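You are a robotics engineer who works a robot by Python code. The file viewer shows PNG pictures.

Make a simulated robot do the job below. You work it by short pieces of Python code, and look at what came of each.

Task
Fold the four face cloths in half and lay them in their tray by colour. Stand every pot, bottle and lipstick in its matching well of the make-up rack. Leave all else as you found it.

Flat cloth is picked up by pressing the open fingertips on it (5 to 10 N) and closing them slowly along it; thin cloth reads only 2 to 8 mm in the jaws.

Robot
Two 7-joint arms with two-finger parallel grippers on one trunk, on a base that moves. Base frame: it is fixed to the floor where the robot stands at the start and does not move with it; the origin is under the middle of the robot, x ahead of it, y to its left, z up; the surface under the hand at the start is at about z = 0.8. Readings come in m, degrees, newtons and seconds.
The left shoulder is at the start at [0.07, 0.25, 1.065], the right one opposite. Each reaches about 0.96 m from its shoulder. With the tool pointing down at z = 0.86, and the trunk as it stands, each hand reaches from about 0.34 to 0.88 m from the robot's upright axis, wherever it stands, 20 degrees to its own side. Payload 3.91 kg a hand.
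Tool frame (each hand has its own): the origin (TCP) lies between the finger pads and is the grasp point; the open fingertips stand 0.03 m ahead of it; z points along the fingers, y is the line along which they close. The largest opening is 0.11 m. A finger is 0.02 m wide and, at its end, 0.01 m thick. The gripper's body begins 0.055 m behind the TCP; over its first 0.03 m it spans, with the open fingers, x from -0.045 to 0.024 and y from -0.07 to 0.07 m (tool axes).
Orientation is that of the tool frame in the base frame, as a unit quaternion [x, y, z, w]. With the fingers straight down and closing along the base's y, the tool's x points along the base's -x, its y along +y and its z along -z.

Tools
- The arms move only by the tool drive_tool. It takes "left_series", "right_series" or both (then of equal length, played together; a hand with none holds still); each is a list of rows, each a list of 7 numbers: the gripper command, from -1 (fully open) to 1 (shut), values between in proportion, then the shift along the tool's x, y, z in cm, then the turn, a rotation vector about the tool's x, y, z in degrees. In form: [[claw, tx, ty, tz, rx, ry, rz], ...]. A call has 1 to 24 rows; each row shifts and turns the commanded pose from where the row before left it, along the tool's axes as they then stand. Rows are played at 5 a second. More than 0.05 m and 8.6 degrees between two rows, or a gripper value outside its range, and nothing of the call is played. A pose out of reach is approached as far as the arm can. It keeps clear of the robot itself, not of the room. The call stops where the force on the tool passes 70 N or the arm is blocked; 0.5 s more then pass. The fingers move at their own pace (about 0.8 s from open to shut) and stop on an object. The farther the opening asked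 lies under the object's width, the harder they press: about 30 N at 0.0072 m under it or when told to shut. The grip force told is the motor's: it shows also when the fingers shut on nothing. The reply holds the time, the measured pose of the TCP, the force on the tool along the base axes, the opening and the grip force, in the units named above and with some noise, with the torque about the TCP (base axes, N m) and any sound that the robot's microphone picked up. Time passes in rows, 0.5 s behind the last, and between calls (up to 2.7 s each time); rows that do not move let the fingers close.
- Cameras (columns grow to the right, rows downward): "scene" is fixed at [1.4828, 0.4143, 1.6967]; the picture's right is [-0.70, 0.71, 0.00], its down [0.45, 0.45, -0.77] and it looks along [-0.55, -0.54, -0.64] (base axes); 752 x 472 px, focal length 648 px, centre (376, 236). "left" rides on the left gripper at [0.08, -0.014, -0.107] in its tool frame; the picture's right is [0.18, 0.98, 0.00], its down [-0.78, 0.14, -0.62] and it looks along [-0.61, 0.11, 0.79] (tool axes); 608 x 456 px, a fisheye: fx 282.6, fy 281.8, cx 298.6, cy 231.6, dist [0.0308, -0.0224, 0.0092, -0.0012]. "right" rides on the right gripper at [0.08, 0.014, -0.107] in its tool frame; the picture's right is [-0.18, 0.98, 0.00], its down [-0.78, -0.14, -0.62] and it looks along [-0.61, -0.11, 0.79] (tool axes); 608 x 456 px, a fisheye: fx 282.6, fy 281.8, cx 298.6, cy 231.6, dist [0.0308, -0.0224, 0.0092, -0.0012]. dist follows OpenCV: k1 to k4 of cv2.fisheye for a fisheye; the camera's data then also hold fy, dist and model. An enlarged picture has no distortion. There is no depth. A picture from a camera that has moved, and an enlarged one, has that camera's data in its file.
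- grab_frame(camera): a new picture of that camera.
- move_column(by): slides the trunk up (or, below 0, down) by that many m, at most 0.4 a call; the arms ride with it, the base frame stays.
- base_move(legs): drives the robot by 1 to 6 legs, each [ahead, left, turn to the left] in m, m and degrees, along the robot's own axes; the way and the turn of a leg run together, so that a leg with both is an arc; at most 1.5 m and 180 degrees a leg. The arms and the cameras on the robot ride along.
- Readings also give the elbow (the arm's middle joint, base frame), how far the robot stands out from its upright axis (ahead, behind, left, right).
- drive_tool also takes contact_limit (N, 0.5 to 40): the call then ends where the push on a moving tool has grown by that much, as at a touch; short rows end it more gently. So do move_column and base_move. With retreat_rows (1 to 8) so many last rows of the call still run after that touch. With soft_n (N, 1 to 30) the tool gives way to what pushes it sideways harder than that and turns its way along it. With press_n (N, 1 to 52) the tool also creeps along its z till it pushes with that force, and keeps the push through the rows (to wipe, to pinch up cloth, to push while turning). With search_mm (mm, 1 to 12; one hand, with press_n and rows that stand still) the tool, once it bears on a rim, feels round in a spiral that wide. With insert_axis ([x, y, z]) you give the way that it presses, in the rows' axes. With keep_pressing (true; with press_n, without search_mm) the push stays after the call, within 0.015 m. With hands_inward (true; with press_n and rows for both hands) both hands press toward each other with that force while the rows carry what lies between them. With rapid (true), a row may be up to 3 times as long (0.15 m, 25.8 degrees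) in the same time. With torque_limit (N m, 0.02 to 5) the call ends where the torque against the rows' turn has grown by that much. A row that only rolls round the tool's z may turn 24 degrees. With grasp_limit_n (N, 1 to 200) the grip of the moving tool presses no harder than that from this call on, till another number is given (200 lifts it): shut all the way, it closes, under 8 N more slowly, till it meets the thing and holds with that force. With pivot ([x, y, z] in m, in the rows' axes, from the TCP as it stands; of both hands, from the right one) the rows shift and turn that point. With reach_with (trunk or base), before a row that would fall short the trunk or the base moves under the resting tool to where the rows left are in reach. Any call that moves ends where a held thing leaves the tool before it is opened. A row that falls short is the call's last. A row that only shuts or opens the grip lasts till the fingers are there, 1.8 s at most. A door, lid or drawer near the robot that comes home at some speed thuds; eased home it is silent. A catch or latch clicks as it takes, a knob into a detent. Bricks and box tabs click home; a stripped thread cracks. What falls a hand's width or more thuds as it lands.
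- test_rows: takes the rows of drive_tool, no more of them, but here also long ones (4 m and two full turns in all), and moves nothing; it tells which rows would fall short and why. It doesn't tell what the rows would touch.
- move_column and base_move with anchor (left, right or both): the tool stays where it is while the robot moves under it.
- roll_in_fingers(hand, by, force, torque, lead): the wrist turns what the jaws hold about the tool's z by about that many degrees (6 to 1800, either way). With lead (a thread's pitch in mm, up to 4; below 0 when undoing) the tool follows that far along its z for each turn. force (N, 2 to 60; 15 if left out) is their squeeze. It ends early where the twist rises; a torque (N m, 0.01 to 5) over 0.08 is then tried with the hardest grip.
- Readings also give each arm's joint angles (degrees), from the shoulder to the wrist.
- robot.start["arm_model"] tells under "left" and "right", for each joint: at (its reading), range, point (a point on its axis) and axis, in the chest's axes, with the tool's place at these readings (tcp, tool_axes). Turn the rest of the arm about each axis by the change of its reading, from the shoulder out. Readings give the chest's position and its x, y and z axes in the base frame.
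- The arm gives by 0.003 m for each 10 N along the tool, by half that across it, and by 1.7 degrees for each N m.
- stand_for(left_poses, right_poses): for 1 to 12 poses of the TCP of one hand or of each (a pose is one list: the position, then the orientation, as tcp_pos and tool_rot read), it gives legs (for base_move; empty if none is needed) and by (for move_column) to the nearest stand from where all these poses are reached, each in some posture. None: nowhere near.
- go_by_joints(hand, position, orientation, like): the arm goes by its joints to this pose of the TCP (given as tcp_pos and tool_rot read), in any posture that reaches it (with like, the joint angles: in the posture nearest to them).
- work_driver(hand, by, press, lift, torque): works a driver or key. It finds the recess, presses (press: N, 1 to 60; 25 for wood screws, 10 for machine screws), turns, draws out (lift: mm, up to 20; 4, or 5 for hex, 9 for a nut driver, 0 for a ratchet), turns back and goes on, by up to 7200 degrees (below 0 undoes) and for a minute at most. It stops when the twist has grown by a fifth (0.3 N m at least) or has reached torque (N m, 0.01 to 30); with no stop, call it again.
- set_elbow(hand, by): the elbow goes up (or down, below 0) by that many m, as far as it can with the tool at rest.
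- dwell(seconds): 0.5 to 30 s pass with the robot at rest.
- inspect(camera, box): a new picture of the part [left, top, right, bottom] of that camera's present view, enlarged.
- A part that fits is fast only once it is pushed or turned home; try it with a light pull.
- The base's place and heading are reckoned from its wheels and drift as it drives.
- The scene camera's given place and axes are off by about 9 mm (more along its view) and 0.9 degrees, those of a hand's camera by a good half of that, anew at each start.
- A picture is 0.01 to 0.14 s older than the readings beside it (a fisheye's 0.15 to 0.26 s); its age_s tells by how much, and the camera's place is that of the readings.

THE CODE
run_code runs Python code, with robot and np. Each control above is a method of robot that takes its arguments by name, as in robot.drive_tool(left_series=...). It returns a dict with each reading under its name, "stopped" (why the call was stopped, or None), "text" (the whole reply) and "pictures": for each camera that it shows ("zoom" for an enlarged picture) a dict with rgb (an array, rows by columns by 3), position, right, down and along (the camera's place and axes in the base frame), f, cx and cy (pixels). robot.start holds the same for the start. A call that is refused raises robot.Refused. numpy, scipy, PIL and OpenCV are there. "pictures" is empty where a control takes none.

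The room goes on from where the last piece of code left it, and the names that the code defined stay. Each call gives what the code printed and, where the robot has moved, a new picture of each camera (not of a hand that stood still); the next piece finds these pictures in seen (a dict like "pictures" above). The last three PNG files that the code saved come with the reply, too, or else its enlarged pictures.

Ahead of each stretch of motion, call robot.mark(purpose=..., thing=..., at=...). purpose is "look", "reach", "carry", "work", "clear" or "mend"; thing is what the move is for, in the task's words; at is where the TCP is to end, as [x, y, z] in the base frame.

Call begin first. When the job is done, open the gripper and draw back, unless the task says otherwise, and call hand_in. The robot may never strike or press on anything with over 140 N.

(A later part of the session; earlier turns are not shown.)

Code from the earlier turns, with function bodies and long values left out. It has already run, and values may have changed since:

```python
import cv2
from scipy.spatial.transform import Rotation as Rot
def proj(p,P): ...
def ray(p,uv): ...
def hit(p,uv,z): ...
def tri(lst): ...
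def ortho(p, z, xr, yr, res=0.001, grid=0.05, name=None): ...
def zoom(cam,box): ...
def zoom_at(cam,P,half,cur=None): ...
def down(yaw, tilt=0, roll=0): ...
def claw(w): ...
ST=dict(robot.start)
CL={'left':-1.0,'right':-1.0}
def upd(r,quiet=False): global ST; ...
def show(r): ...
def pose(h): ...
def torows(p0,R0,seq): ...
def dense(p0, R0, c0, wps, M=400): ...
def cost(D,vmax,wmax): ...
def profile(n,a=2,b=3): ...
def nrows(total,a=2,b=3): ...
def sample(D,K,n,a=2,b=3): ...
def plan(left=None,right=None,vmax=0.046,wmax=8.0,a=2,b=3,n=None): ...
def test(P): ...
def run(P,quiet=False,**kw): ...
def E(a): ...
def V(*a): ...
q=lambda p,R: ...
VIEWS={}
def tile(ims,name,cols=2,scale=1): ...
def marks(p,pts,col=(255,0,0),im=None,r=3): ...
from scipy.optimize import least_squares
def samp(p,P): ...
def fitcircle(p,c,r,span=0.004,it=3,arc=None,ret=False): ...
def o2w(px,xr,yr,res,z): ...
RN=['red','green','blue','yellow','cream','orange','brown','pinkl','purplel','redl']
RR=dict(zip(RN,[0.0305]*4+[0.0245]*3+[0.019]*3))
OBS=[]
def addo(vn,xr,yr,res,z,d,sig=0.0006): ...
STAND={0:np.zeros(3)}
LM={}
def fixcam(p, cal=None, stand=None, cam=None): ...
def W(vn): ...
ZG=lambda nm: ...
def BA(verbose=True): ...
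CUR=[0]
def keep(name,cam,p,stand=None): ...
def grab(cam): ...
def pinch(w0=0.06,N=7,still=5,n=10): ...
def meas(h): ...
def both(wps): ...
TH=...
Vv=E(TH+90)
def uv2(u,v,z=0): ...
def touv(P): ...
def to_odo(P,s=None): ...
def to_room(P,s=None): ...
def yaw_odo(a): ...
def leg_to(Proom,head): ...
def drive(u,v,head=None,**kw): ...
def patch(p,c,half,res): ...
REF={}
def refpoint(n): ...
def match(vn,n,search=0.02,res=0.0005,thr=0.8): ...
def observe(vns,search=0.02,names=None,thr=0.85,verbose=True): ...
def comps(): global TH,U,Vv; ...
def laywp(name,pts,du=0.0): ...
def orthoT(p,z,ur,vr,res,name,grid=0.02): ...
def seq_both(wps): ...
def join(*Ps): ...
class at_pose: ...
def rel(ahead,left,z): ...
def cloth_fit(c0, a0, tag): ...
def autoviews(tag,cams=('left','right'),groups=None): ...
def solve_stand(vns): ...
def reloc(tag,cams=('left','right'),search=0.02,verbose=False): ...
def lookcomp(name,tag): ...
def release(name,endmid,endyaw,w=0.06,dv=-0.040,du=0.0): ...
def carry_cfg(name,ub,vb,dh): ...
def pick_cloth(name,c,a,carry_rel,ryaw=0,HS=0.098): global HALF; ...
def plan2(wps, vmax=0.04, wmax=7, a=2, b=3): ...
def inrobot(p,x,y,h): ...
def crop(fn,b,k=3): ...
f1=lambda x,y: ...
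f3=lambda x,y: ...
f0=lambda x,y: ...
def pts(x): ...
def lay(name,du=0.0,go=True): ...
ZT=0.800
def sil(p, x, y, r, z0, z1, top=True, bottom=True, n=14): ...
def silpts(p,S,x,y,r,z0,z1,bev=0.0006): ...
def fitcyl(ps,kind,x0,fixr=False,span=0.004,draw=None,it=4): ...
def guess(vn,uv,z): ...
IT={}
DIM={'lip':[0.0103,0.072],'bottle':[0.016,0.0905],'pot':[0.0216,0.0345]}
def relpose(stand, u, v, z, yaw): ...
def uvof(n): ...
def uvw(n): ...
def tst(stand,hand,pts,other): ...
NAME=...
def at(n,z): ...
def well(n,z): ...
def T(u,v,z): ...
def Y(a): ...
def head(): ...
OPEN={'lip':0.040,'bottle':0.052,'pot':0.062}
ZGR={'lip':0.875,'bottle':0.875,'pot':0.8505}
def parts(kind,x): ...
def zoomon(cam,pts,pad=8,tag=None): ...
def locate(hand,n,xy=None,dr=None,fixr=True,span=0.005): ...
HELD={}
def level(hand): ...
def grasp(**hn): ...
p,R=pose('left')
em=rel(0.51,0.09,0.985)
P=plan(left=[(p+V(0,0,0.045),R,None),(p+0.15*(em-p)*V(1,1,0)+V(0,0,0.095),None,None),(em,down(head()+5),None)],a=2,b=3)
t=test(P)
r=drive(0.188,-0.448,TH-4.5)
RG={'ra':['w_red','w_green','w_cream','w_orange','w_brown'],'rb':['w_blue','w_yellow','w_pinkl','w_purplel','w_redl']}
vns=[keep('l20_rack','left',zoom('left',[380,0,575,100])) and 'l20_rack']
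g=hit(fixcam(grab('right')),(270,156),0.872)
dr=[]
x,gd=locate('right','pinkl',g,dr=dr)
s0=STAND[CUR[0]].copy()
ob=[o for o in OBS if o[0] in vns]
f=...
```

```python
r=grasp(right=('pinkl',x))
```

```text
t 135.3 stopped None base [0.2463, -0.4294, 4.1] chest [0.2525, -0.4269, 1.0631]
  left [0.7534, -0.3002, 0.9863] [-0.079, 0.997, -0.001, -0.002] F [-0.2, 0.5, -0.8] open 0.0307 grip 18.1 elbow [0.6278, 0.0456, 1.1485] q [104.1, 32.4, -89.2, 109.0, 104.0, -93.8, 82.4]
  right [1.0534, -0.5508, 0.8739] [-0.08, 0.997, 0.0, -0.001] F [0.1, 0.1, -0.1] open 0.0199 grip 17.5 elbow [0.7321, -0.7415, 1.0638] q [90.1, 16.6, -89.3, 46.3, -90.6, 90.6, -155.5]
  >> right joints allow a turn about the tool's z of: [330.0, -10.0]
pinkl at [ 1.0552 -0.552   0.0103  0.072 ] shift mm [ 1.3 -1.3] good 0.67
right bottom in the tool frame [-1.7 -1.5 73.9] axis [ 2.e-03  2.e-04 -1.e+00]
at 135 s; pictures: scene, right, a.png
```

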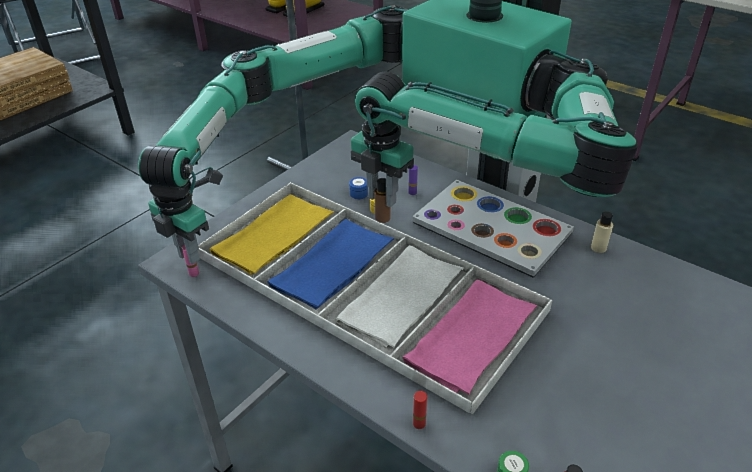

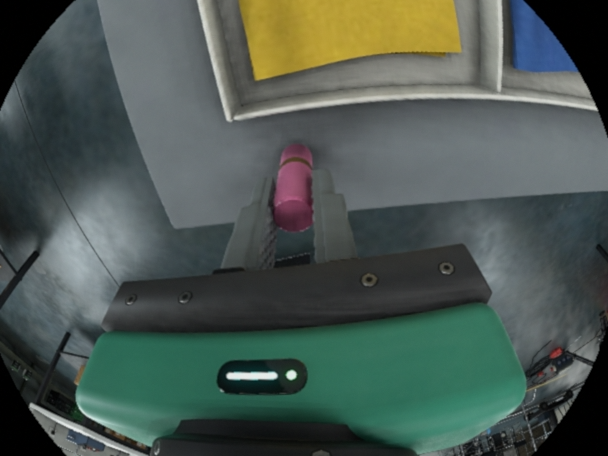

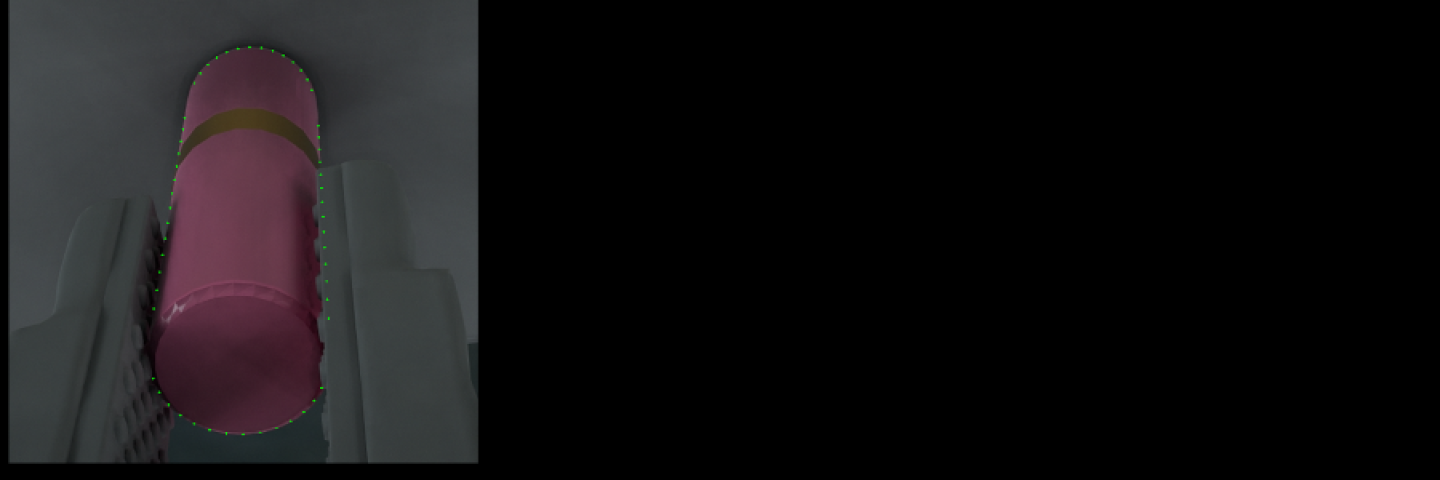

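```python
p,R=pose('right'); em=rel(0.52,-0.21,0.985)
P=plan(right=[(p+V(0,0,0.045),R,None),(p+0.15*(em-p)*V(1,1,0)+V(0,0,0.095),None,None),(em,down(head()+0),None)],a=2,b=3); t=test(P); assert 'every row' in t['text']
robot.mark(purpose='carry',thing='pink lipstick',at=list(em))
r=run(P); assert not r['stopped']
robot.mark(purpose='carry',thing='brown bottle and pink lipstick',at=list(well('brown',0.985)))
r=drive(0.015,-0.295,TH-4.5)
def reloc(tag,cams=('left','right'),search=0.02,names=None):
    vns=autoviews(tag,cams,RG); observe(vns,search,names,verbose=False); solve_stand(vns); observe(vns,0.004,names,verbose=True); solve_stand(vns); return vns
vns=reloc('21')
for h in ('left','right'): print(h,touv(to_room(pose(h)[0])))
```

```text
11 rows: every row is in reach
t 138.1 stopped None base [0.2463, -0.4294, 4.1] chest [0.2525, -0.4282, 1.064]
  left [0.7547, -0.3009, 0.9863] [-0.082, 0.997, -0.001, -0.002] F [1.1, 1.0, -0.3] open 0.0307 grip 17.6 elbow [0.6254, 0.0476, 1.1488] q [104.0, 32.3, -89.2, 108.8, 104.0, -93.8, 82.3]
  right [0.7805, -0.6015, 0.9834] [-0.035, 0.999, 0.0, -0.002] F [-1.0, 0.0, -0.1] open 0.0199 grip 16.8 elbow [0.6363, -0.9367, 1.1067] q [98.4, 48.2, -82.6, 112.6, -79.4, 100.2, -114.3]
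  >> right joints allow a turn about the tool's z of: [290.0, -50.0]
leg [-0.178  0.139 -0.458] aim [ 0.0591 -0.3026  0.    ]
t 140.4 stopped None base [0.0626, -0.2926, 3.2] chest [0.067, -0.2907, 1.0634]
  left [0.569, -0.1687, 0.9861] [-0.075, 0.997, -0.001, -0.002] F [0.2, -0.3, -0.5] open 0.0307 grip 17.8 elbow [0.438, 0.1825, 1.1494] q [104.0, 32.3, -89.2, 108.8, 104.0, -93.8, 82.3]
  right [0.593, -0.4706, 0.985] [-0.031, 1.0, 0.001, -0.001] F [0.1, -0.4, -0.4] open 0.0199 grip 17.5 elbow [0.4397, -0.8005, 1.1085] q [98.4, 48.2, -82.7, 112.8, -79.6, 100.3, -114.3]
stand 9 [-0.0017  0.0124 -0.6428] n 19 rms 4.67
l21_ra [('w_red', [-3.5, 0.5], 0.99), ('w_green', [-3.7, 0.5], 0.99), ('w_cream', [-3.3, 0.3], 0.93), ('w_orange', [-3.6, 0.1], 0.99), ('w_brown', [-3.6, 0.2], 0.99)]
l21_rb [('w_pinkl', [-3.7, 0.1], 0.97)]
r21_ra [('w_green', [1.2, 0.8], 0.98), ('w_blue', [0.8, 0.8], 0.98), ('w_yellow', [0.3, 0.7], 0.98), ('w_cream', [1.8, 0.4], 0.95), ('w_orange', [1.3, 0.0], 0.99), ('w_brown', [0.9, 0.1], 0.99), ('w_redl', [0.3, 0.2], 0.99)]
r21_rb [('w_brown', [1.0, 0.2], 0.99), ('w_pinkl', [0.5, -0.2], 0.97), ('w_purplel', [0.1, 0.0], 0.99), ('w_redl', [0.4, 0.3], 0.98)]
stand 9 [-0.0016  0.0129 -0.7074] n 17 rms 4.33
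left [ 0.53826385 -0.23734233  0.9861    ]
right [ 0.51771389 -0.53949678  0.985     ]
at 140 s; pictures: scene, right, left, 236_zoom.png, 238_zoom.png, 239_zoom.png
```

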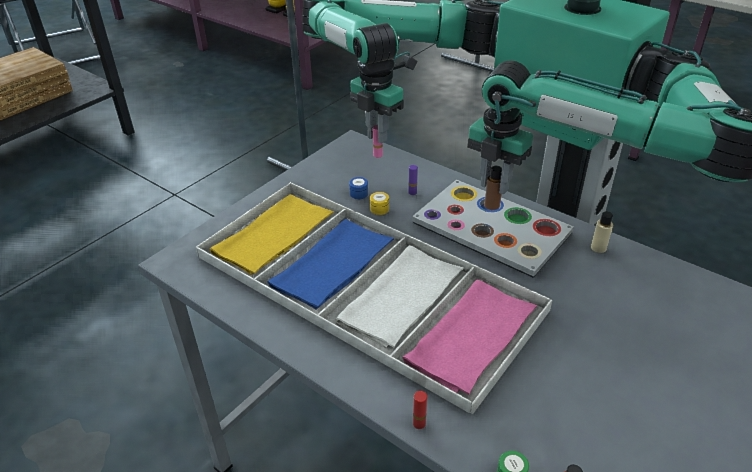

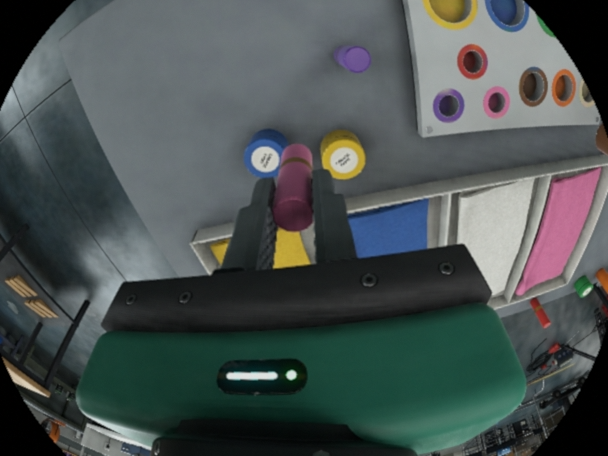

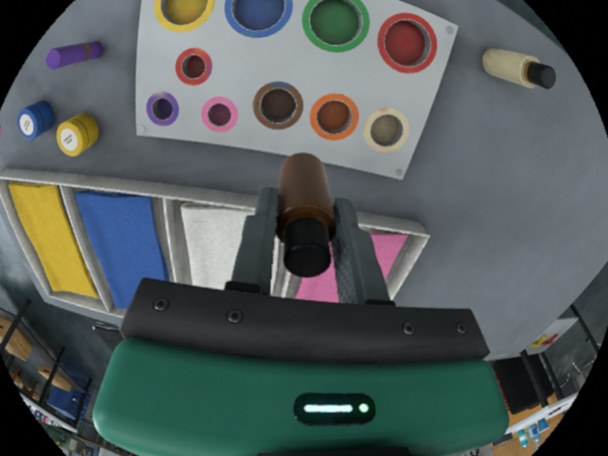

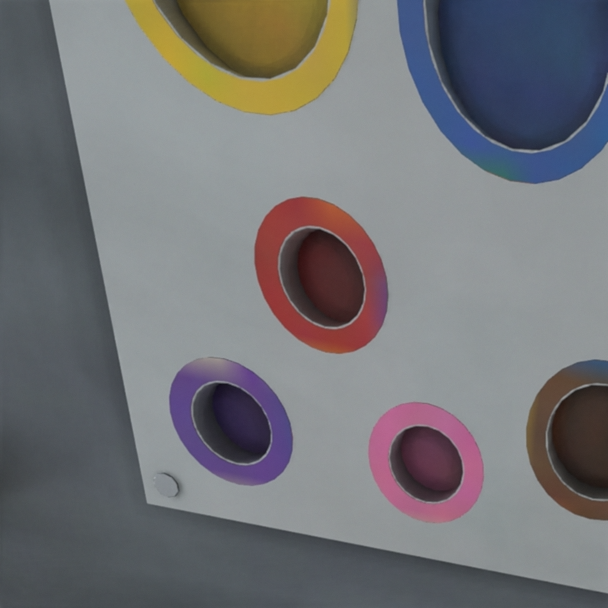

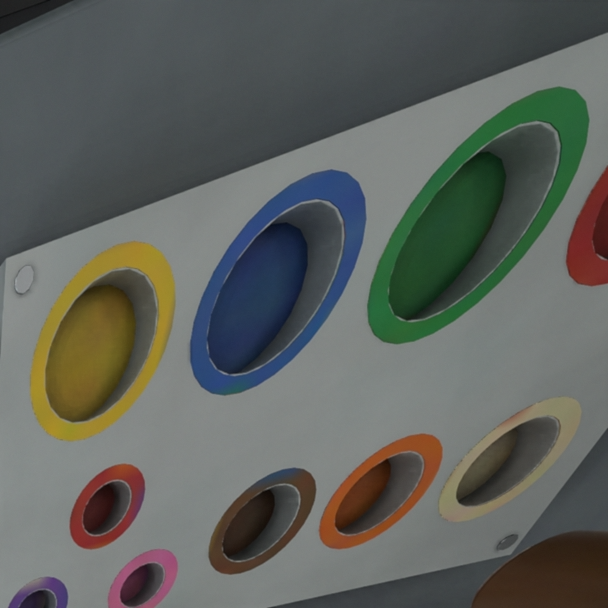

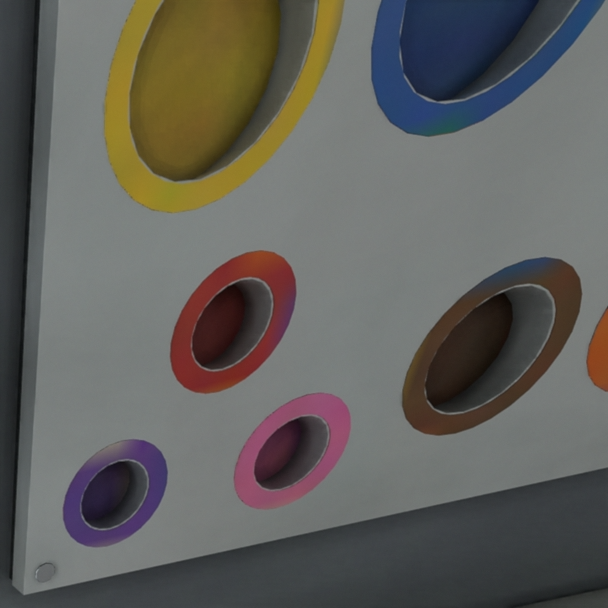

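```python
def rackfit(p,near,s0,span=0.004,draw=None,rad=0.13):
    # p: camera in the odometry frame; returns the map room -> odometry as this camera sees it
    ns=[n for n in RN if np.linalg.norm(LM['w_'+n]-LM['w_'+near])<rad]; c0=LM['w_'+near]
    base=lambda P:Rot.from_euler('z',-s0[2]).apply(P-V(s0[0],s0[1],0)); cb=base(c0)
    def tf(x,P): return Rot.from_rotvec([x[4],x[5],x[3]]).apply(base(P)-cb)+cb+x[:3]
    x=np.zeros(6); an=np.radians(np.arange(0,360,5.)); im=p['rgb'].astype(np.float32); dirs=np.stack([np.cos(an),np.sin(an),0*an],1)
    for it in range(5):
        D=[]
        for n in ns:
            rs=RR[n]+np.linspace(-span,span,41); P=LM['w_'+n]+dirs[:,None]*rs[None,:,None]
            I=samp(p,tf(x,P.reshape(-1,3)).reshape(P.shape)); ok=~np.isnan(I).any((1,2)); I=cv2.GaussianBlur(np.nan_to_num(I),(5,1),1.0)
            g=np.linalg.norm(np.gradient(I,axis=1),axis=2); g[:,:1]=0; g[:,-1:]=0; j=g.argmax(1); ok&=(j>1)&(j<39)&(np.linalg.norm(I[:,-1]-I[:,0],axis=1)>18)
            if ok.sum()<8: continue
            e=proj(p,tf(x,P[np.arange(len(an)),j])); P0=LM['w_'+n]+dirs*RR[n]
            u0=proj(p,tf(x,P0)); t=proj(p,tf(x,P0+1e-4*np.cross([0,0,1],dirs)))-u0; t/=np.linalg.norm(t,axis=1)[:,None]; nn=np.stack([-t[:,1],t[:,0]],1)
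            sc=np.abs(np.sum((proj(p,tf(x,P0+1e-3*dirs))-u0)*nn,1)); D.append((P0[ok],e[ok],nn[ok],sc[ok]))
        P0,e,nn,sc=[np.concatenate(a) for a in zip(*D)]
        f=least_squares(lambda y:np.r_[np.sum((proj(p,tf(y,P0))-e)*nn,1)/sc,y[2]/0.003,y[3]/0.02,y[4]/0.003,y[5]/0.003],x,loss='cauchy',f_scale=0.2,x_scale=0.001); x=f.x; span=max(span*0.6,0.0012)
    good=float(np.mean(np.abs(f.fun[:-4])<0.3))
    if draw is not None:
        im=marks(p,np.concatenate([tf(x,LM['w_'+n]+dirs[::2]*RR[n]) for n in ns]),(0,255,0),r=1); draw.append(im)
    return (lambda P:tf(x,np.asarray(P))),x,good,len(P0)
def seewell(hand,n,dr=None,span=0.006,half=0.075):
    c=well(n,0.8185); p=fixcam(zoomon(hand,[c+V(a,b,0) for a in (-half,half*0.6) for b in (-half,half)],0))
    tf,x,good,m=rackfit(p,n,STAND[CUR[0]],span,dr); w=tf(LM['w_'+n]); print(n,'well',np.round(w,4),'shift',np.round(x[:3]*1000,1),np.round(np.degrees(x[3:]),2),'good',round(good,2),m)
    return w,p
def over(hand,w,gap,yaw=None):
    # TCP pose that holds the thing upright with its bottom 'gap' over the well's mouth
    H=HELD[hand]; R=level(hand) if yaw is None else yaw
    a=R.apply(H['ax']); R=Rot.from_rotvec(np.cross(a,[0,0,1]))*R
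    return w+V(0,0,gap)-R.apply(H['bot']),R
dr=[]; w,_=seewell('left','brown',dr); tile(dr,'a.png',1)
p,R=over('left',w,0.012)
robot.mark(purpose='carry',thing='brown bottle',at=list(p-V(0,0,0.028)))
r=run(plan(left=[(p+V(0,0,0.025),R,None),(p,R,None)],vmax=0.03,a=1,b=3))
w,pc=seewell('left','brown',dr); pt,Rt=pose('left'); b=pt+Rt.apply(HELD['left']['bot']); print('bottom minus well',np.round((b-w)*1000,1))
an=np.radians(np.arange(0,360,10.)); circ=np.stack([np.cos(an),np.sin(an),0*an],1)
dr[-1]=marks(pc,b+0.016*circ,(255,0,255),dr[-1],1); tile(dr,'a.png',2)
```

```text
brown well [ 0.5486 -0.2006  0.8186] shift [-3.9  0.1  0.1] [-0.17 -0.02  0.01] good 0.84 391
t 142.7 stopped None base [0.0627, -0.2927, 3.2] chest [0.0668, -0.2907, 1.0634]
  left [0.5502, -0.198, 0.9066] [-0.075, 0.997, -0.001, -0.001] F [0.4, 0.8, -0.8] open 0.0307 grip 17.4 elbow [0.4609, 0.1641, 1.1098] q [97.5, 29.3, -93.0, 112.9, 96.3, -87.9, 88.5]
  right [0.5927, -0.4706, 0.9852] [-0.031, 1.0, 0.001, -0.001] F [-1.0, 0.2, -0.4] open 0.0199 grip 17.3 elbow [0.4397, -0.8005, 1.1085] q [98.4, 48.2, -82.7, 112.8, -79.6, 100.2, -114.3]
  >> left joints allow a turn about the tool's z of: [260.0, -80.0]
brown well [ 0.5493 -0.1993  0.818 ] shift [-3.1  1.3 -0.5] [-0.23 -0.03 -0.01] good 0.82 396
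bottom minus well [-0.3  1.  13.3]
at 143 s; pictures: scene, left, a.png
```

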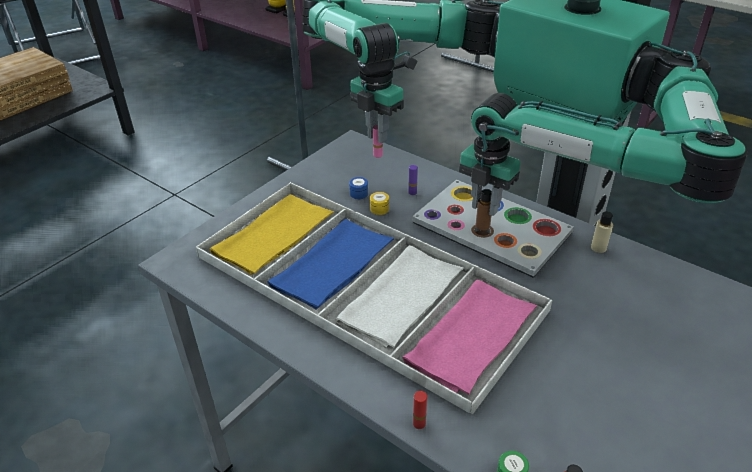

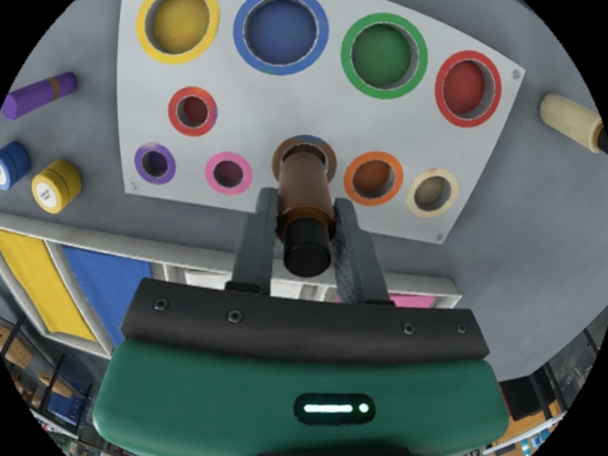

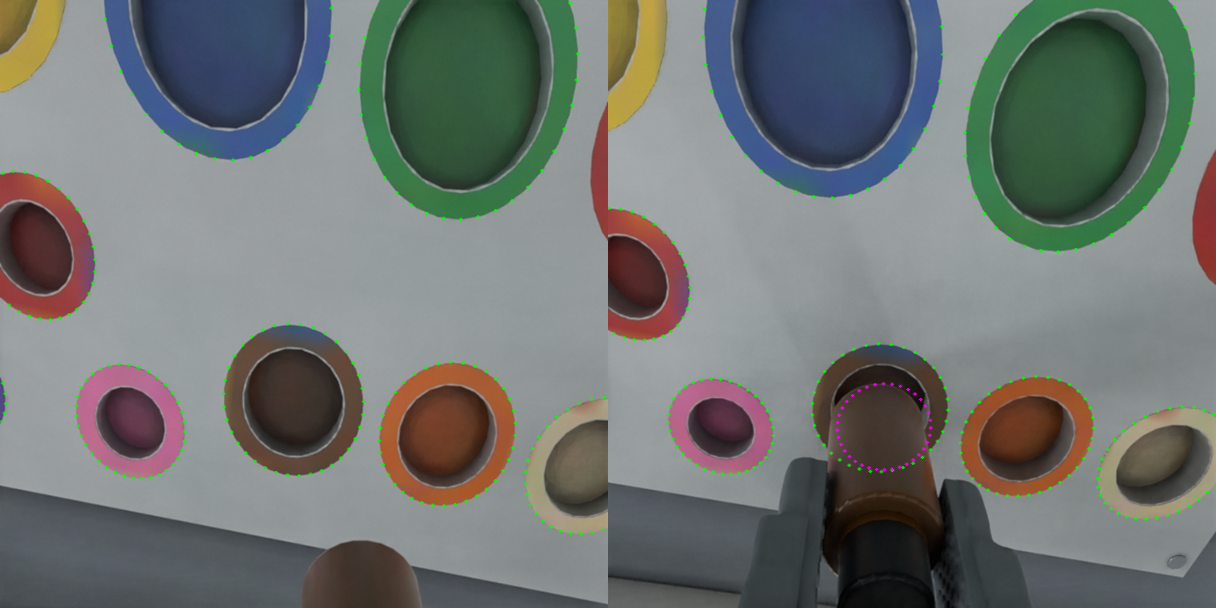

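```python
def edgefit(p,gen,x0,span=0.003,it=4,prior=None):
    x=np.array(x0,float); im=p['rgb'].astype(np.float32)
    for k in range(it):
        P,Tn=gen(x); uv=proj(p,P); t=proj(p,P+1e-4*Tn)-uv; t/=np.linalg.norm(t,axis=1)[:,None]; nn=np.stack([-t[:,1],t[:,0]],1)
        sc=p['f']/np.mean((P-p['position'])@p['along']); ts=np.linspace(-span*sc,span*sc,41); Q=(uv[:,None]+ts[None,:,None]*nn[:,None]).astype(np.float32)
        I=cv2.remap(im,Q[...,0],Q[...,1],cv2.INTER_LINEAR,borderValue=(np.nan,)*3); ok=~np.isnan(I).any((1,2)); I=cv2.GaussianBlur(np.nan_to_num(I),(5,1),1.0)
        g=np.linalg.norm(np.gradient(I-0.6*I.mean(2,keepdims=True),axis=1),axis=2); g[:,:1]=0; g[:,-1:]=0; e=uv+ts[g.argmax(1)][:,None]*nn
        f=least_squares(lambda y:np.r_[(np.sum((proj(p,gen(y)[0])-e)*nn,1)/sc*1000)[ok],(y-x0)*30],x,loss='cauchy',f_scale=0.2,x_scale=0.001); x=f.x; span=max(span*0.6,0.001)
    return x,float(np.mean(np.abs(f.fun[:-len(x)])<0.35))
def seeheld(hand,dr=None,span=0.003):
    H=HELD[hand]; k=IT[H['n']]['kind']; r,h=DIM[k]; pt,Rt=pose(hand); b=pt+Rt.apply(H['bot'])
    p=fixcam(zoomon(hand,[b+V(a,c,z) for a in (-r,r) for c in (-r,r) for z in (0,h)],6))
    hs={'pot':0.016,'lip':0.036,'bottle':0.04}[k]; S=sil(p,0,0,r,0,0,False,True,12)
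    gb=lambda x:silpts(p,S,x[0],x[1],r,b[2],b[2]+hs)
    xb,g1=edgefit(p,gb,b[:2],span)
    rt=0.0106 if k=='bottle' else r; S2=[s for s in sil(p,0,0,r,0,0,True,False,16) if s[0]=='t' and abs(s[1])<62]
    gt=lambda x:silpts(p,S2,x[0],x[1],rt,b[2],b[2]+h)
    xt,g2=edgefit(p,gt,b[:2],span)
    nb=Rt.inv().apply(V(xb[0],xb[1],b[2])-pt); nt=Rt.inv().apply(V(xt[0],xt[1],b[2]+h)-pt)
    print('held foot',np.round(nb*1000,1),round(g1,2),'top',np.round(nt*1000,1),round(g2,2))
    if dr is not None: dr.append(marks(p,np.r_[gb(xb)[0],gt(xt)[0]],(0,255,0),r=1))
    return nb,g1
dr=[]; nb,g=seeheld('left',dr); nb2,g=seeheld('right',dr); tile(dr,'a.png',2)
```

```text
held foot [ 1.1 -2.5 75.3] 0.81 top [  1.8  -2.2 -15.2] 1.0
held foot [-1.3 -0.8 73.9] 0.83 top [-1.  -0.7  1.9] 1.0
at 143 s; pictures: a.png
```

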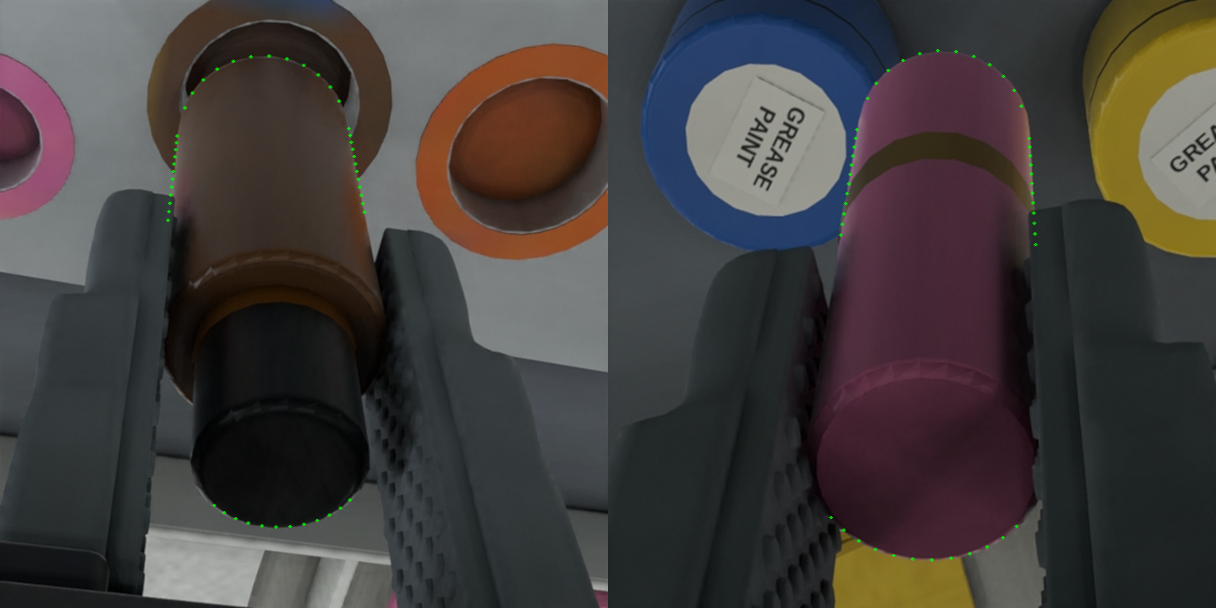

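```python
seen_=set()
for k,p in VIEWS.items():
    if p['cam']=='scene': continue
    pt,Rt=p['tcp']; m=Rt.inv().apply(p['position']-pt); key=(p['cam'],p.get('pid'),tuple(np.round(p['position'],4)))
    if key in seen_: continue
    seen_.add(key); print(k,p.get('pid'),np.round(m*1000,1),np.round(Rt.inv().apply(p['along']),4))
```

```text
r0_rack None [  82.2   15.9 -106.9] [-0.6058 -0.1088  0.7881]
l0_rack None [  79.8  -12.9 -107.2] [-0.6053  0.1094  0.7884]
l1 4.8 [  78.8  -14.  -107. ] [-0.606   0.1082  0.7881]
r1 4.8 [  80.8   14.2 -107.6] [-0.6063 -0.1095  0.7876]
l2 17.3 [  81.6  -14.6 -106.3] [-0.6071  0.1154  0.7862]
r2 17.3 [  80.8   14.3 -107. ] [-0.6062 -0.108   0.7879]
l3 21.2 [  80.4  -12.6 -106.9] [-0.6043  0.1085  0.7894]
r3 21.2 [  81.8   16.6 -107.1] [-0.6057 -0.1095  0.7881]
l4 28.0 [  80.7  -14.3 -106.6] [-0.6017  0.1094  0.7912]
r4 28.0 [  78.5   13.4 -107.1] [-0.6047 -0.1095  0.7888]
r5_rack 32.3 [  80.6   16.2 -107.1] [-0.6065 -0.1086  0.7876]
l5_b 32.3 [  80.1  -13.2 -106.9] [-0.6064  0.1063  0.7881]
l6 36.2 [  79.9  -16.  -106. ] [-0.6054  0.1093  0.7884]
r6 36.2 [  79.7   14.3 -108.6] [-0.6037 -0.1093  0.7897]
l7_far 49.7 [  78.8  -14.2 -106.1] [-0.6051  0.1124  0.7881]
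r7_c 49.7 [  79.2   15.  -107.9] [-0.6049 -0.1079  0.789 ]
l8 54.4 [  79.   -13.3 -106.6] [-0.607   0.1107  0.7869]
l8_Lb 54.4 [  79.1  -13.3 -106.6] [-0.6071  0.1107  0.7869]
r8 54.4 [  79.    15.7 -106.6] [-0.6055 -0.107   0.7886]
r8_Lp 54.4 [  79.1   15.8 -106.6] [-0.6056 -0.1071  0.7886]
r8_ra 54.4 [  79.2   15.9 -106.6] [-0.6056 -0.1072  0.7885]
l8_far 54.4 [  79.2  -12.9 -106.6] [-0.6072  0.1106  0.7868]
l10_far 67.2 [  78.9  -14.3 -105.5] [-0.6077  0.1087  0.7866]
r10 67.2 [  80.5   14.9 -106.3] [-0.6045 -0.1091  0.7891]
l11 86.4 [  81.6  -14.  -106.6] [-0.6062  0.1122  0.7873]
l11_Lp 86.4 [  81.6  -14.1 -106.7] [-0.6062  0.1122  0.7873]
l11_Lb 86.4 [  81.7  -14.4 -106.7] [-0.6062  0.1123  0.7873]
l11_Ly 86.4 [  81.8  -14.4 -106.7] [-0.6062  0.1123  0.7873]
r11 86.4 [  81.    15.2 -107.3] [-0.6041 -0.1075  0.7895]
r11_Lp 86.4 [  81.1   15.1 -107.4] [-0.6043 -0.1075  0.7895]
r11_Lb 86.4 [  81.    14.7 -107.4] [-0.6043 -0.1074  0.7895]
r11_Ly 86.4 [  81.    14.7 -107.4] [-0.6043 -0.1073  0.7895]
l11_far 86.4 [  79.8  -14.7 -106.9] [-0.6073  0.1118  0.7866]
r11_pots 86.4 [  80.9   11.7 -106.9] [-0.6048 -0.1053  0.7892]
l14 97.6 [  81.6  -13.6 -107.6] [-0.6073  0.1065  0.7873]
r14 97.6 [  80.5   14.1 -106.4] [-0.6063 -0.1082  0.7878]
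l15_far 109.8 [  79.   -13.  -106.6] [-0.6054  0.108   0.7886]
l16 114.5 [  80.4  -14.5 -105.9] [-0.6054  0.1084  0.7884]
l16_Lp 114.5 [  80.4  -14.4 -105.9] [-0.6054  0.1084  0.7884]
l16_Lb 114.5 [  80.4  -14.2 -106. ] [-0.6055  0.1083  0.7884]
l16_Ly 114.5 [  80.3  -14.  -106. ] [-0.6055  0.1082  0.7885]
r16 114.5 [  81.1   15.1 -107.7] [-0.6056 -0.1087  0.7883]
r16_Lp 114.5 [  81.1   15.2 -107.7] [-0.6056 -0.1087  0.7883]
r16_Lb 114.5 [  81.1   15.3 -107.7] [-0.6056 -0.1088  0.7883]
r16_Ly 114.5 [  81.    15.5 -107.7] [-0.6056 -0.1089  0.7883]
r16_ra 114.5 [  81.    15.6 -107.8] [-0.6056 -0.1089  0.7883]
l16_pink 114.5 [  78.9  -12.4 -106. ] [-0.6051  0.108   0.7888]
r16_pots 114.5 [  80.9   15.4 -107.8] [-0.6056 -0.1088  0.7883]
l_110 124.2 [  80.2  -13.4 -108.1] [-0.6037  0.1089  0.7898]
l_113 126.7 [  80.3  -12.9 -105.2] [-0.6047  0.1099  0.7889]
l20_rack 132.1 [  79.8  -14.5 -107.3] [-0.6061  0.1082  0.788 ]
r_115 132.1 [  80.2   15.2 -106.8] [-0.6043 -0.1102  0.789 ]
r_117 135.3 [  78.8   14.6 -106.3] [-0.6043 -0.1099  0.7891]
l21 140.4 [  80.8  -14.5 -107.6] [-0.6039  0.1113  0.7892]
r21 140.4 [  79.7   15.4 -105.7] [-0.6074 -0.1104  0.7867]
l_125 142.7 [  80.7  -15.4 -106.8] [-0.6035  0.1117  0.7896]
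r_127 142.7 [  79.7   15.4 -105.7] [-0.6076 -0.1105  0.7865]
at 143 s; pictures: none, as the robot has not moved
```

```python
MOUNT={}
for cam,sy in (('left',-1),('right',1)):
    Rs=[p['tcp'][1].inv()*Rot.from_matrix(np.stack([p['right'],p['down'],p['along']],1)) for p in VIEWS.values() if p['cam']==cam]
    MOUNT[cam]=(V(0.08,sy*0.014,-0.107),Rot.concatenate(Rs).mean())
def grab(cam):
    r=robot.grab_frame(camera=cam); p=r['pictures'][cam]; p['cam']=cam
    if cam!='scene':
        R=Rot.from_matrix(np.stack([p['right'],p['down'],p['along']],1))*MOUNT[cam][1].inv()
        ST[cam+'_tcp_pos']=p['position']-R.apply(MOUNT[cam][0]); ST[cam+'_tool_rot']=R.as_quat()
    return p
def aim(hand):
    n=HELD[hand]['n']; dr=[]; grab(hand); nb,g=seeheld(hand,dr)
    if g>0.55: HELD[hand]['bot']=nb
    w,pc=seewell(hand,n,dr,span=0.005); pt,Rt=pose(hand); b=pt+Rt.apply(HELD[hand]['bot']); print('foot minus well, mm',np.round((b-w)*1000,1),'lean',np.round(np.degrees(Rt.apply(HELD[hand]['ax'])[:2]),2))
    dr[-1]=marks(pc,b+DIM[IT[n]['kind']][0]*circ,(255,0,255),dr[-1],1); tile(dr,'aim_%s.png'%hand,2); return w
def insert(hand,w):
    n=HELD[hand]['n']; p0,R0=pose(hand); R=R0; foot=R.apply(HELD[hand]['bot']); tgt=w-foot; g0=p0[2]-tgt[2]
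    zs=[max(g0-0.005,0.005),0.003,-0.002,-0.007,-0.012,-0.016,-0.0195]
    seq=[(tgt+V(0,0,z),R,1) for z in zs]
    robot.mark(purpose='carry',thing=NAME[n],at=list(tgt-V(0,0,0.0155)))
    r=run({hand+'_series':torows(p0,R0,seq)},contact_limit=5)
    grab(hand); depth=tgt[2]-pose(hand)[0][2]; print('sunk by mm',round(depth*1000,1),'off',np.round((pose(hand)[0]-tgt)[:2]*1000,1)); return depth
w=aim('left'); d=insert('left',w)
```

```text
held foot [-0.2 -1.4 75.3] 0.81 top [  0.5  -1.  -15.2] 1.0
brown well [ 0.5493 -0.1993  0.818 ] shift [-3.1  1.3 -0.5] [-0.24 -0.02 -0.  ] good 0.8 396
foot minus well, mm [ 0.1 -1.4 13. ] lean [0.25 0.1 ]
t 144.6 stopped stopped in row 7 (left hand): the force on the tool changed by as much as was asked; the commanded pose now lies on the row's line, as far along as the tool got base [0.0627, -0.2927, 3.2] chest [0.0651, -0.2913, 1.0633]
  left [0.5487, -0.1985, 0.8805] [-0.075, 0.997, -0.001, -0.001] F [0.6, 0.2, 0.0] open 0.0307 grip 17.4 elbow [0.4608, 0.1608, 1.0963] q [95.6, 29.3, -95.0, 113.1, 93.6, -85.9, 88.7]
  right [0.5927, -0.4707, 0.9851] [-0.031, 1.0, 0.001, -0.001] F [-0.4, 0.3, 0.3] open 0.0199 grip 17.6 elbow [0.4397, -0.8005, 1.1085] q [98.4, 48.2, -82.7, 112.8, -79.6, 100.2, -114.3]
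  >> left joints allow a turn about the tool's z of: [260.0, -80.0] | stopped in row 7 (left hand): the force on the tool changed by as much as was asked; the commanded pose now lies on the row's line, as far along as the tool got
sunk by mm 12.7 off [ 1.2 -0.6]
at 145 s; pictures: scene, left, aim_left.png
```

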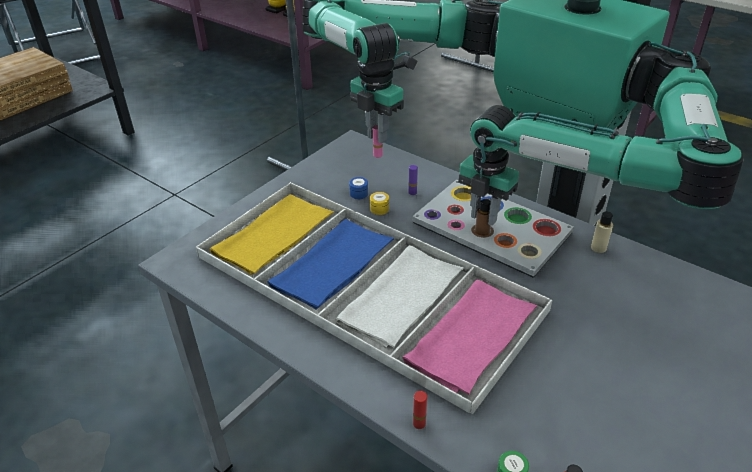

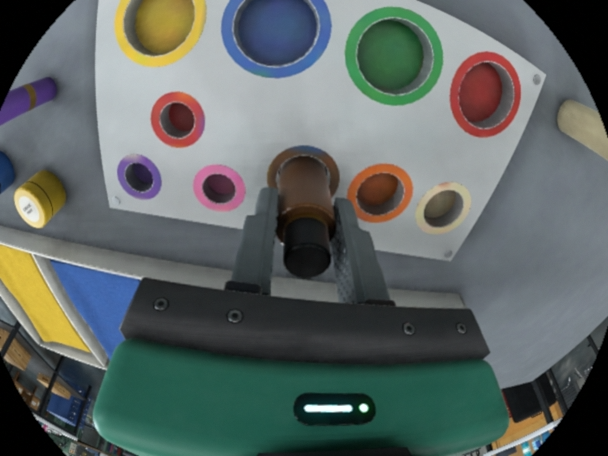

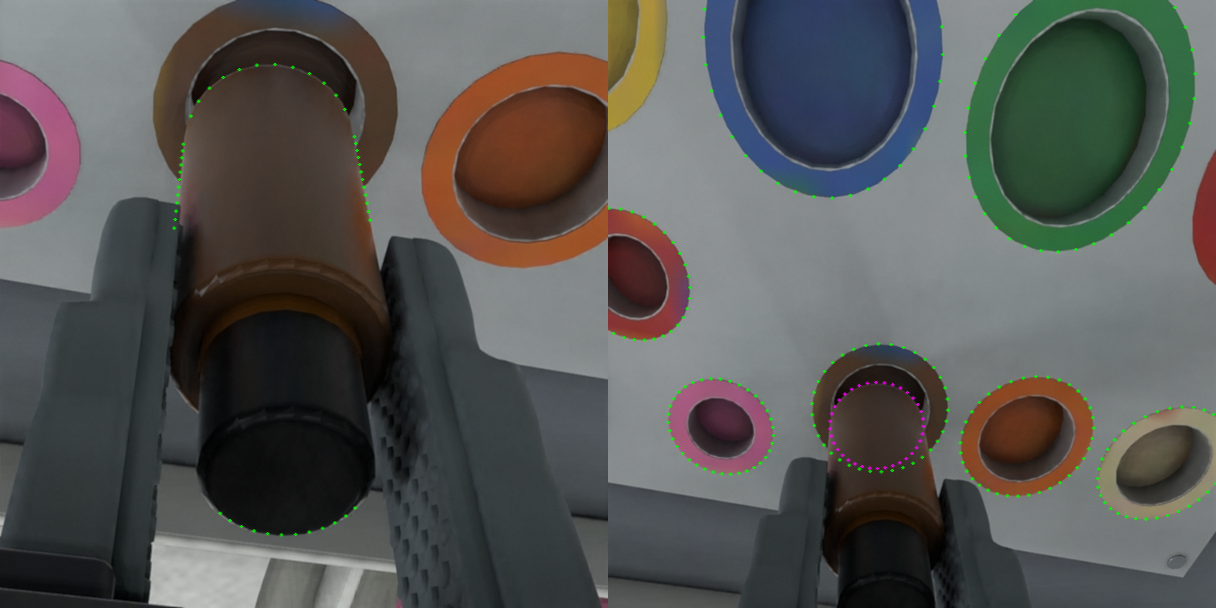

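```python
dr=[]; w2,pc=seewell('left','orange',dr,half=0.05)
tf,_,_,_=rackfit(pc,'orange',STAND[CUR[0]])
ims=[]
for dz in (0.012,0.014,0.016):
    im=pc['rgb'].copy()
    for n,ri in (('orange',0.0175),('cream',0.0175)): im=marks(pc,tf(LM['w_'+n])+ri*circ-V(0,0,dz),(0,255,0),im,1)
    ims.append(im)
tile(ims,'a.png',3,0.85)
```

```text
orange well [ 0.543  -0.1449  0.8181] shift [-2.5  0.3 -0.4] [-0.33 -0.37  0.15] good 0.81 203
at 145 s; pictures: a.png
```

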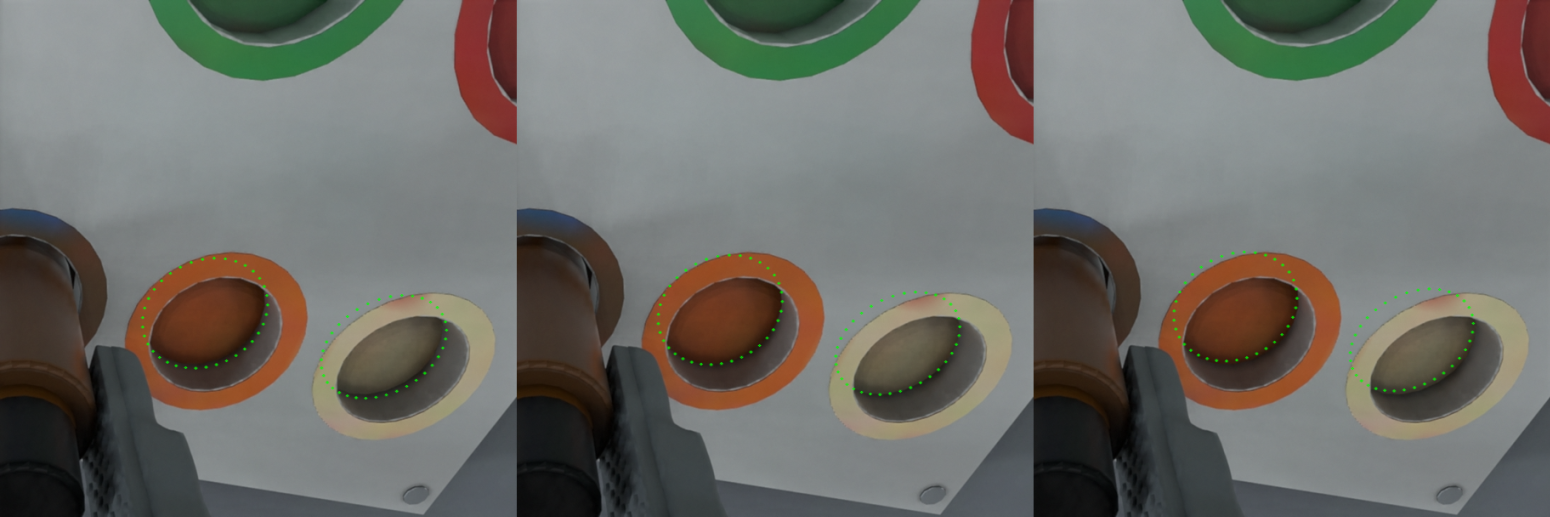

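```python
def leave(hand,wps,other=None,vmax=0.044,clear=0.94):
    n=HELD[hand]['n']; c=claw(2*DIM[IT[n]['kind']][0]+0.012); p,R=pose(hand); CLold=CL[hand]; CL[hand]=c
    top=ZT+0.005+DIM[IT[n]['kind']][1]+0.036
    W_={hand:[(p+V(0,0,0.012),R,c),(V(p[0],p[1],top),R,c)]+wps}; oh='left' if hand=='right' else 'right'
    if other: W_[oh]=other
    P=plan(**W_,vmax=vmax,a=2,b=3); CL[hand]=CLold
    P[hand+'_series']=[[c,0,0,0,0,0,0]]+P[hand+'_series']
    if other: P[oh+'_series']=[[CL[oh],0,0,0,0,0,0]]+P[oh+'_series']
    return P
def go(P,purpose,thing,at_):
    t=test(P); assert 'every row' in t['text']; robot.mark(purpose=purpose,thing=thing,at=[float(a) for a in at_]); return run(P)
grab('right'); nb,g=seeheld('right'); HELD['right']['bot']=nb
wr,_=seewell('right','pinkl'); pr_,Rr_=over('right',wr,0.012,Y(-4))
grab('left'); dr=[]; xc,g=locate('left','cream',dr=dr); tile(dr,'a.png',1)
pl,_=pose('left'); hc=V(xc[0],xc[1],0.945)
P=leave('left',[(0.8*pl*V(1,1,0)+0.2*hc*V(1,1,0)+V(0,0,0.96),None,None),(hc,Y(0),claw(0.052))],other=[(pr_+V(0,0,0.065)-0.05*Vv,None,None),(pr_+V(0,0,0.025),Rr_,None),(pr_,Rr_,None)])
r=go(P,'carry','pink lipstick',pr_-V(0,0,0.025))
wr=aim('right')
```

```text
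held foot [-0.9 -2.  73.9] 0.86 top [-1.1 -2.1  1.9] 1.0
pinkl well [ 0.5764 -0.2525  0.818 ] shift [-0.7  1.1 -0.5] [-0.47  0.2  -0.06] good 0.73 448
cream at [ 0.4095 -0.0022  0.016   0.0905] shift mm [-1.3 -0.8] good 1.0
11 rows: every row is in reach
t 148.2 stopped None base [0.0627, -0.2926, 3.2] chest [0.0658, -0.2894, 1.0646]
  left [0.4095, -0.0043, 0.9438] [-0.076, 0.997, 0.002, 0.002] F [-0.5, 0.1, -0.3] open 0.0514 grip 0.1 elbow [0.2601, 0.3344, 1.0979] q [101.9, 67.5, -87.6, 140.6, 102.8, -95.0, 78.9]
  right [0.5754, -0.251, 0.9037] [-0.04, 0.999, 0.001, 0.0] F [0.2, 0.9, -0.2] open 0.0199 grip 18.0 elbow [0.5417, -0.6212, 1.0835] q [92.6, 18.7, -88.4, 103.0, -87.2, 91.7, -96.6]
  >> left joints allow a turn about the tool's z of: [250.0, -90.0] | right joints allow a turn about the tool's z of: [270.0, -70.0]
held foot [-1.  -1.9 73.9] 0.81 top [-1.2 -1.9  1.9] 1.0
pinkl well [ 0.5753 -0.2543  0.819 ] shift [-1.8 -0.7  0.5] [-0.31  0.01  0.02] good 0.9 297
foot minus well, mm [ 0.2  2.  11. ] lean [-0.07  0.09]
at 148 s; pictures: scene, right, left, a.png, aim_right.png
```

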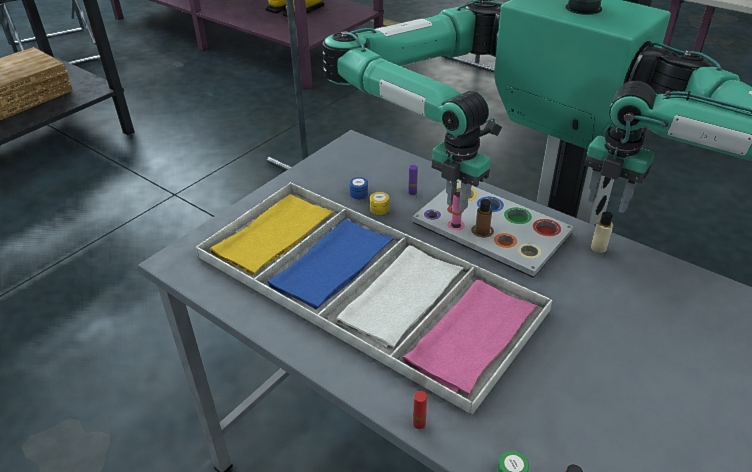

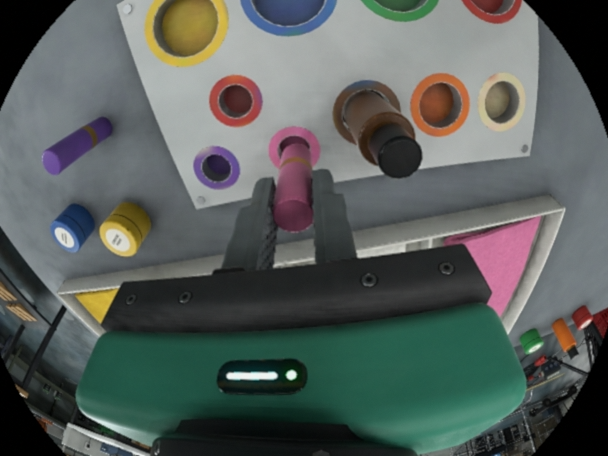

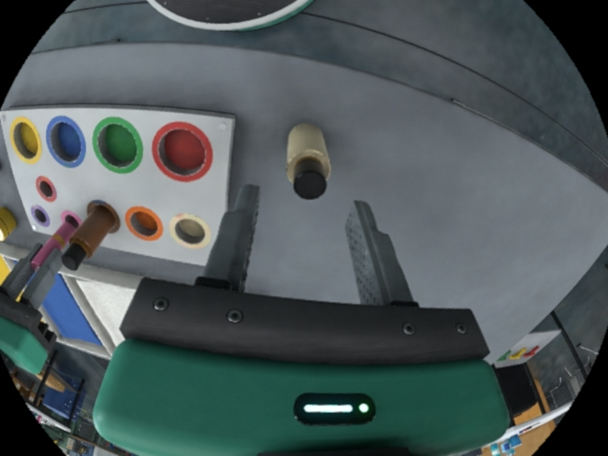

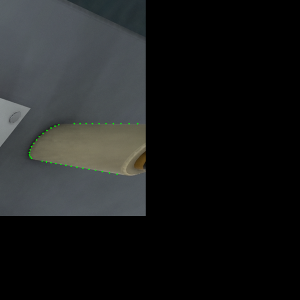

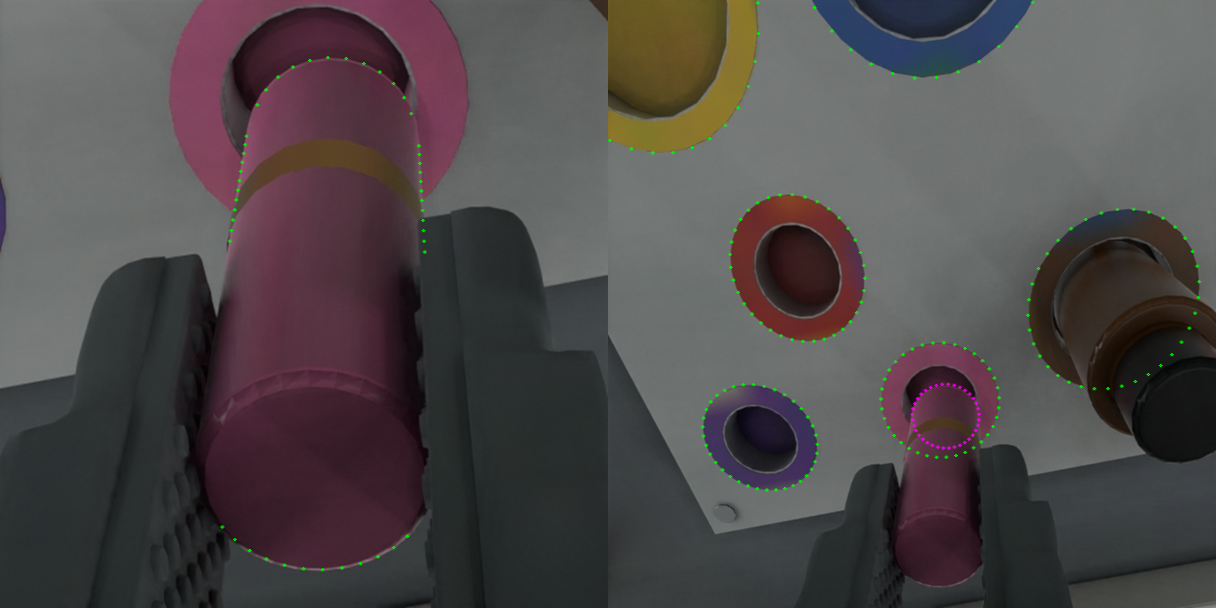

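```python
def insert(hand,w):
    n=HELD[hand]['n']; p0,R0=pose(hand); R=R0; foot=R.apply(HELD[hand]['bot']); tgt=w-foot; g0=p0[2]-tgt[2]
    zs=[max(g0-0.004,0.006),0.003,-0.002,-0.007,-0.011,-0.0145,-0.018]
    seq=[(tgt+V(0,0,z),R,1) for z in zs]
    robot.mark(purpose='carry',thing=NAME[n],at=list(tgt-V(0,0,0.0135)))
    r=run({hand+'_series':torows(p0,R0,seq)},contact_limit=5)
    grab(hand); depth=tgt[2]-pose(hand)[0][2]; print('sunk by mm',round(depth*1000,1),'off',np.round((pose(hand)[0]-tgt)[:2]*1000,1)); return depth
d=insert('right',wr)
MOUNT['left']=(V(0.0798,-0.0129,-0.107),MOUNT['left'][1]); MOUNT['right']=(V(0.0815,0.0159,-0.107),MOUNT['right'][1])
```

```text
t 149.5 stopped stopped in row 4 (right hand): the force on the tool changed by as much as was asked; the commanded pose now lies on the row's line, as far along as the tool got base [0.0627, -0.2927, 3.2] chest [0.0659, -0.2893, 1.0644]
  left [0.4097, -0.0042, 0.9436] [-0.076, 0.997, 0.002, 0.002] F [0.0, 0.8, -1.0] open 0.0514 grip 0.0 elbow [0.2601, 0.3344, 1.0979] q [101.8, 67.5, -87.6, 140.6, 102.8, -95.0, 78.9]
  right [0.5755, -0.2541, 0.8933] [-0.04, 0.999, 0.001, 0.0] F [0.6, -0.1, -0.3] open 0.0199 grip 17.1 elbow [0.5365, -0.6234, 1.076] q [91.9, 19.0, -88.9, 103.4, -88.1, 91.2, -96.7]
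  >> right joints allow a turn about the tool's z of: [270.0, -70.0] | stopped in row 4 (right hand): the force on the tool changed by as much as was asked; the commanded pose now lies on the row's line, as far along as the tool got
sunk by mm -2.0 off [0.2 0.6]
at 150 s; pictures: scene, right
```

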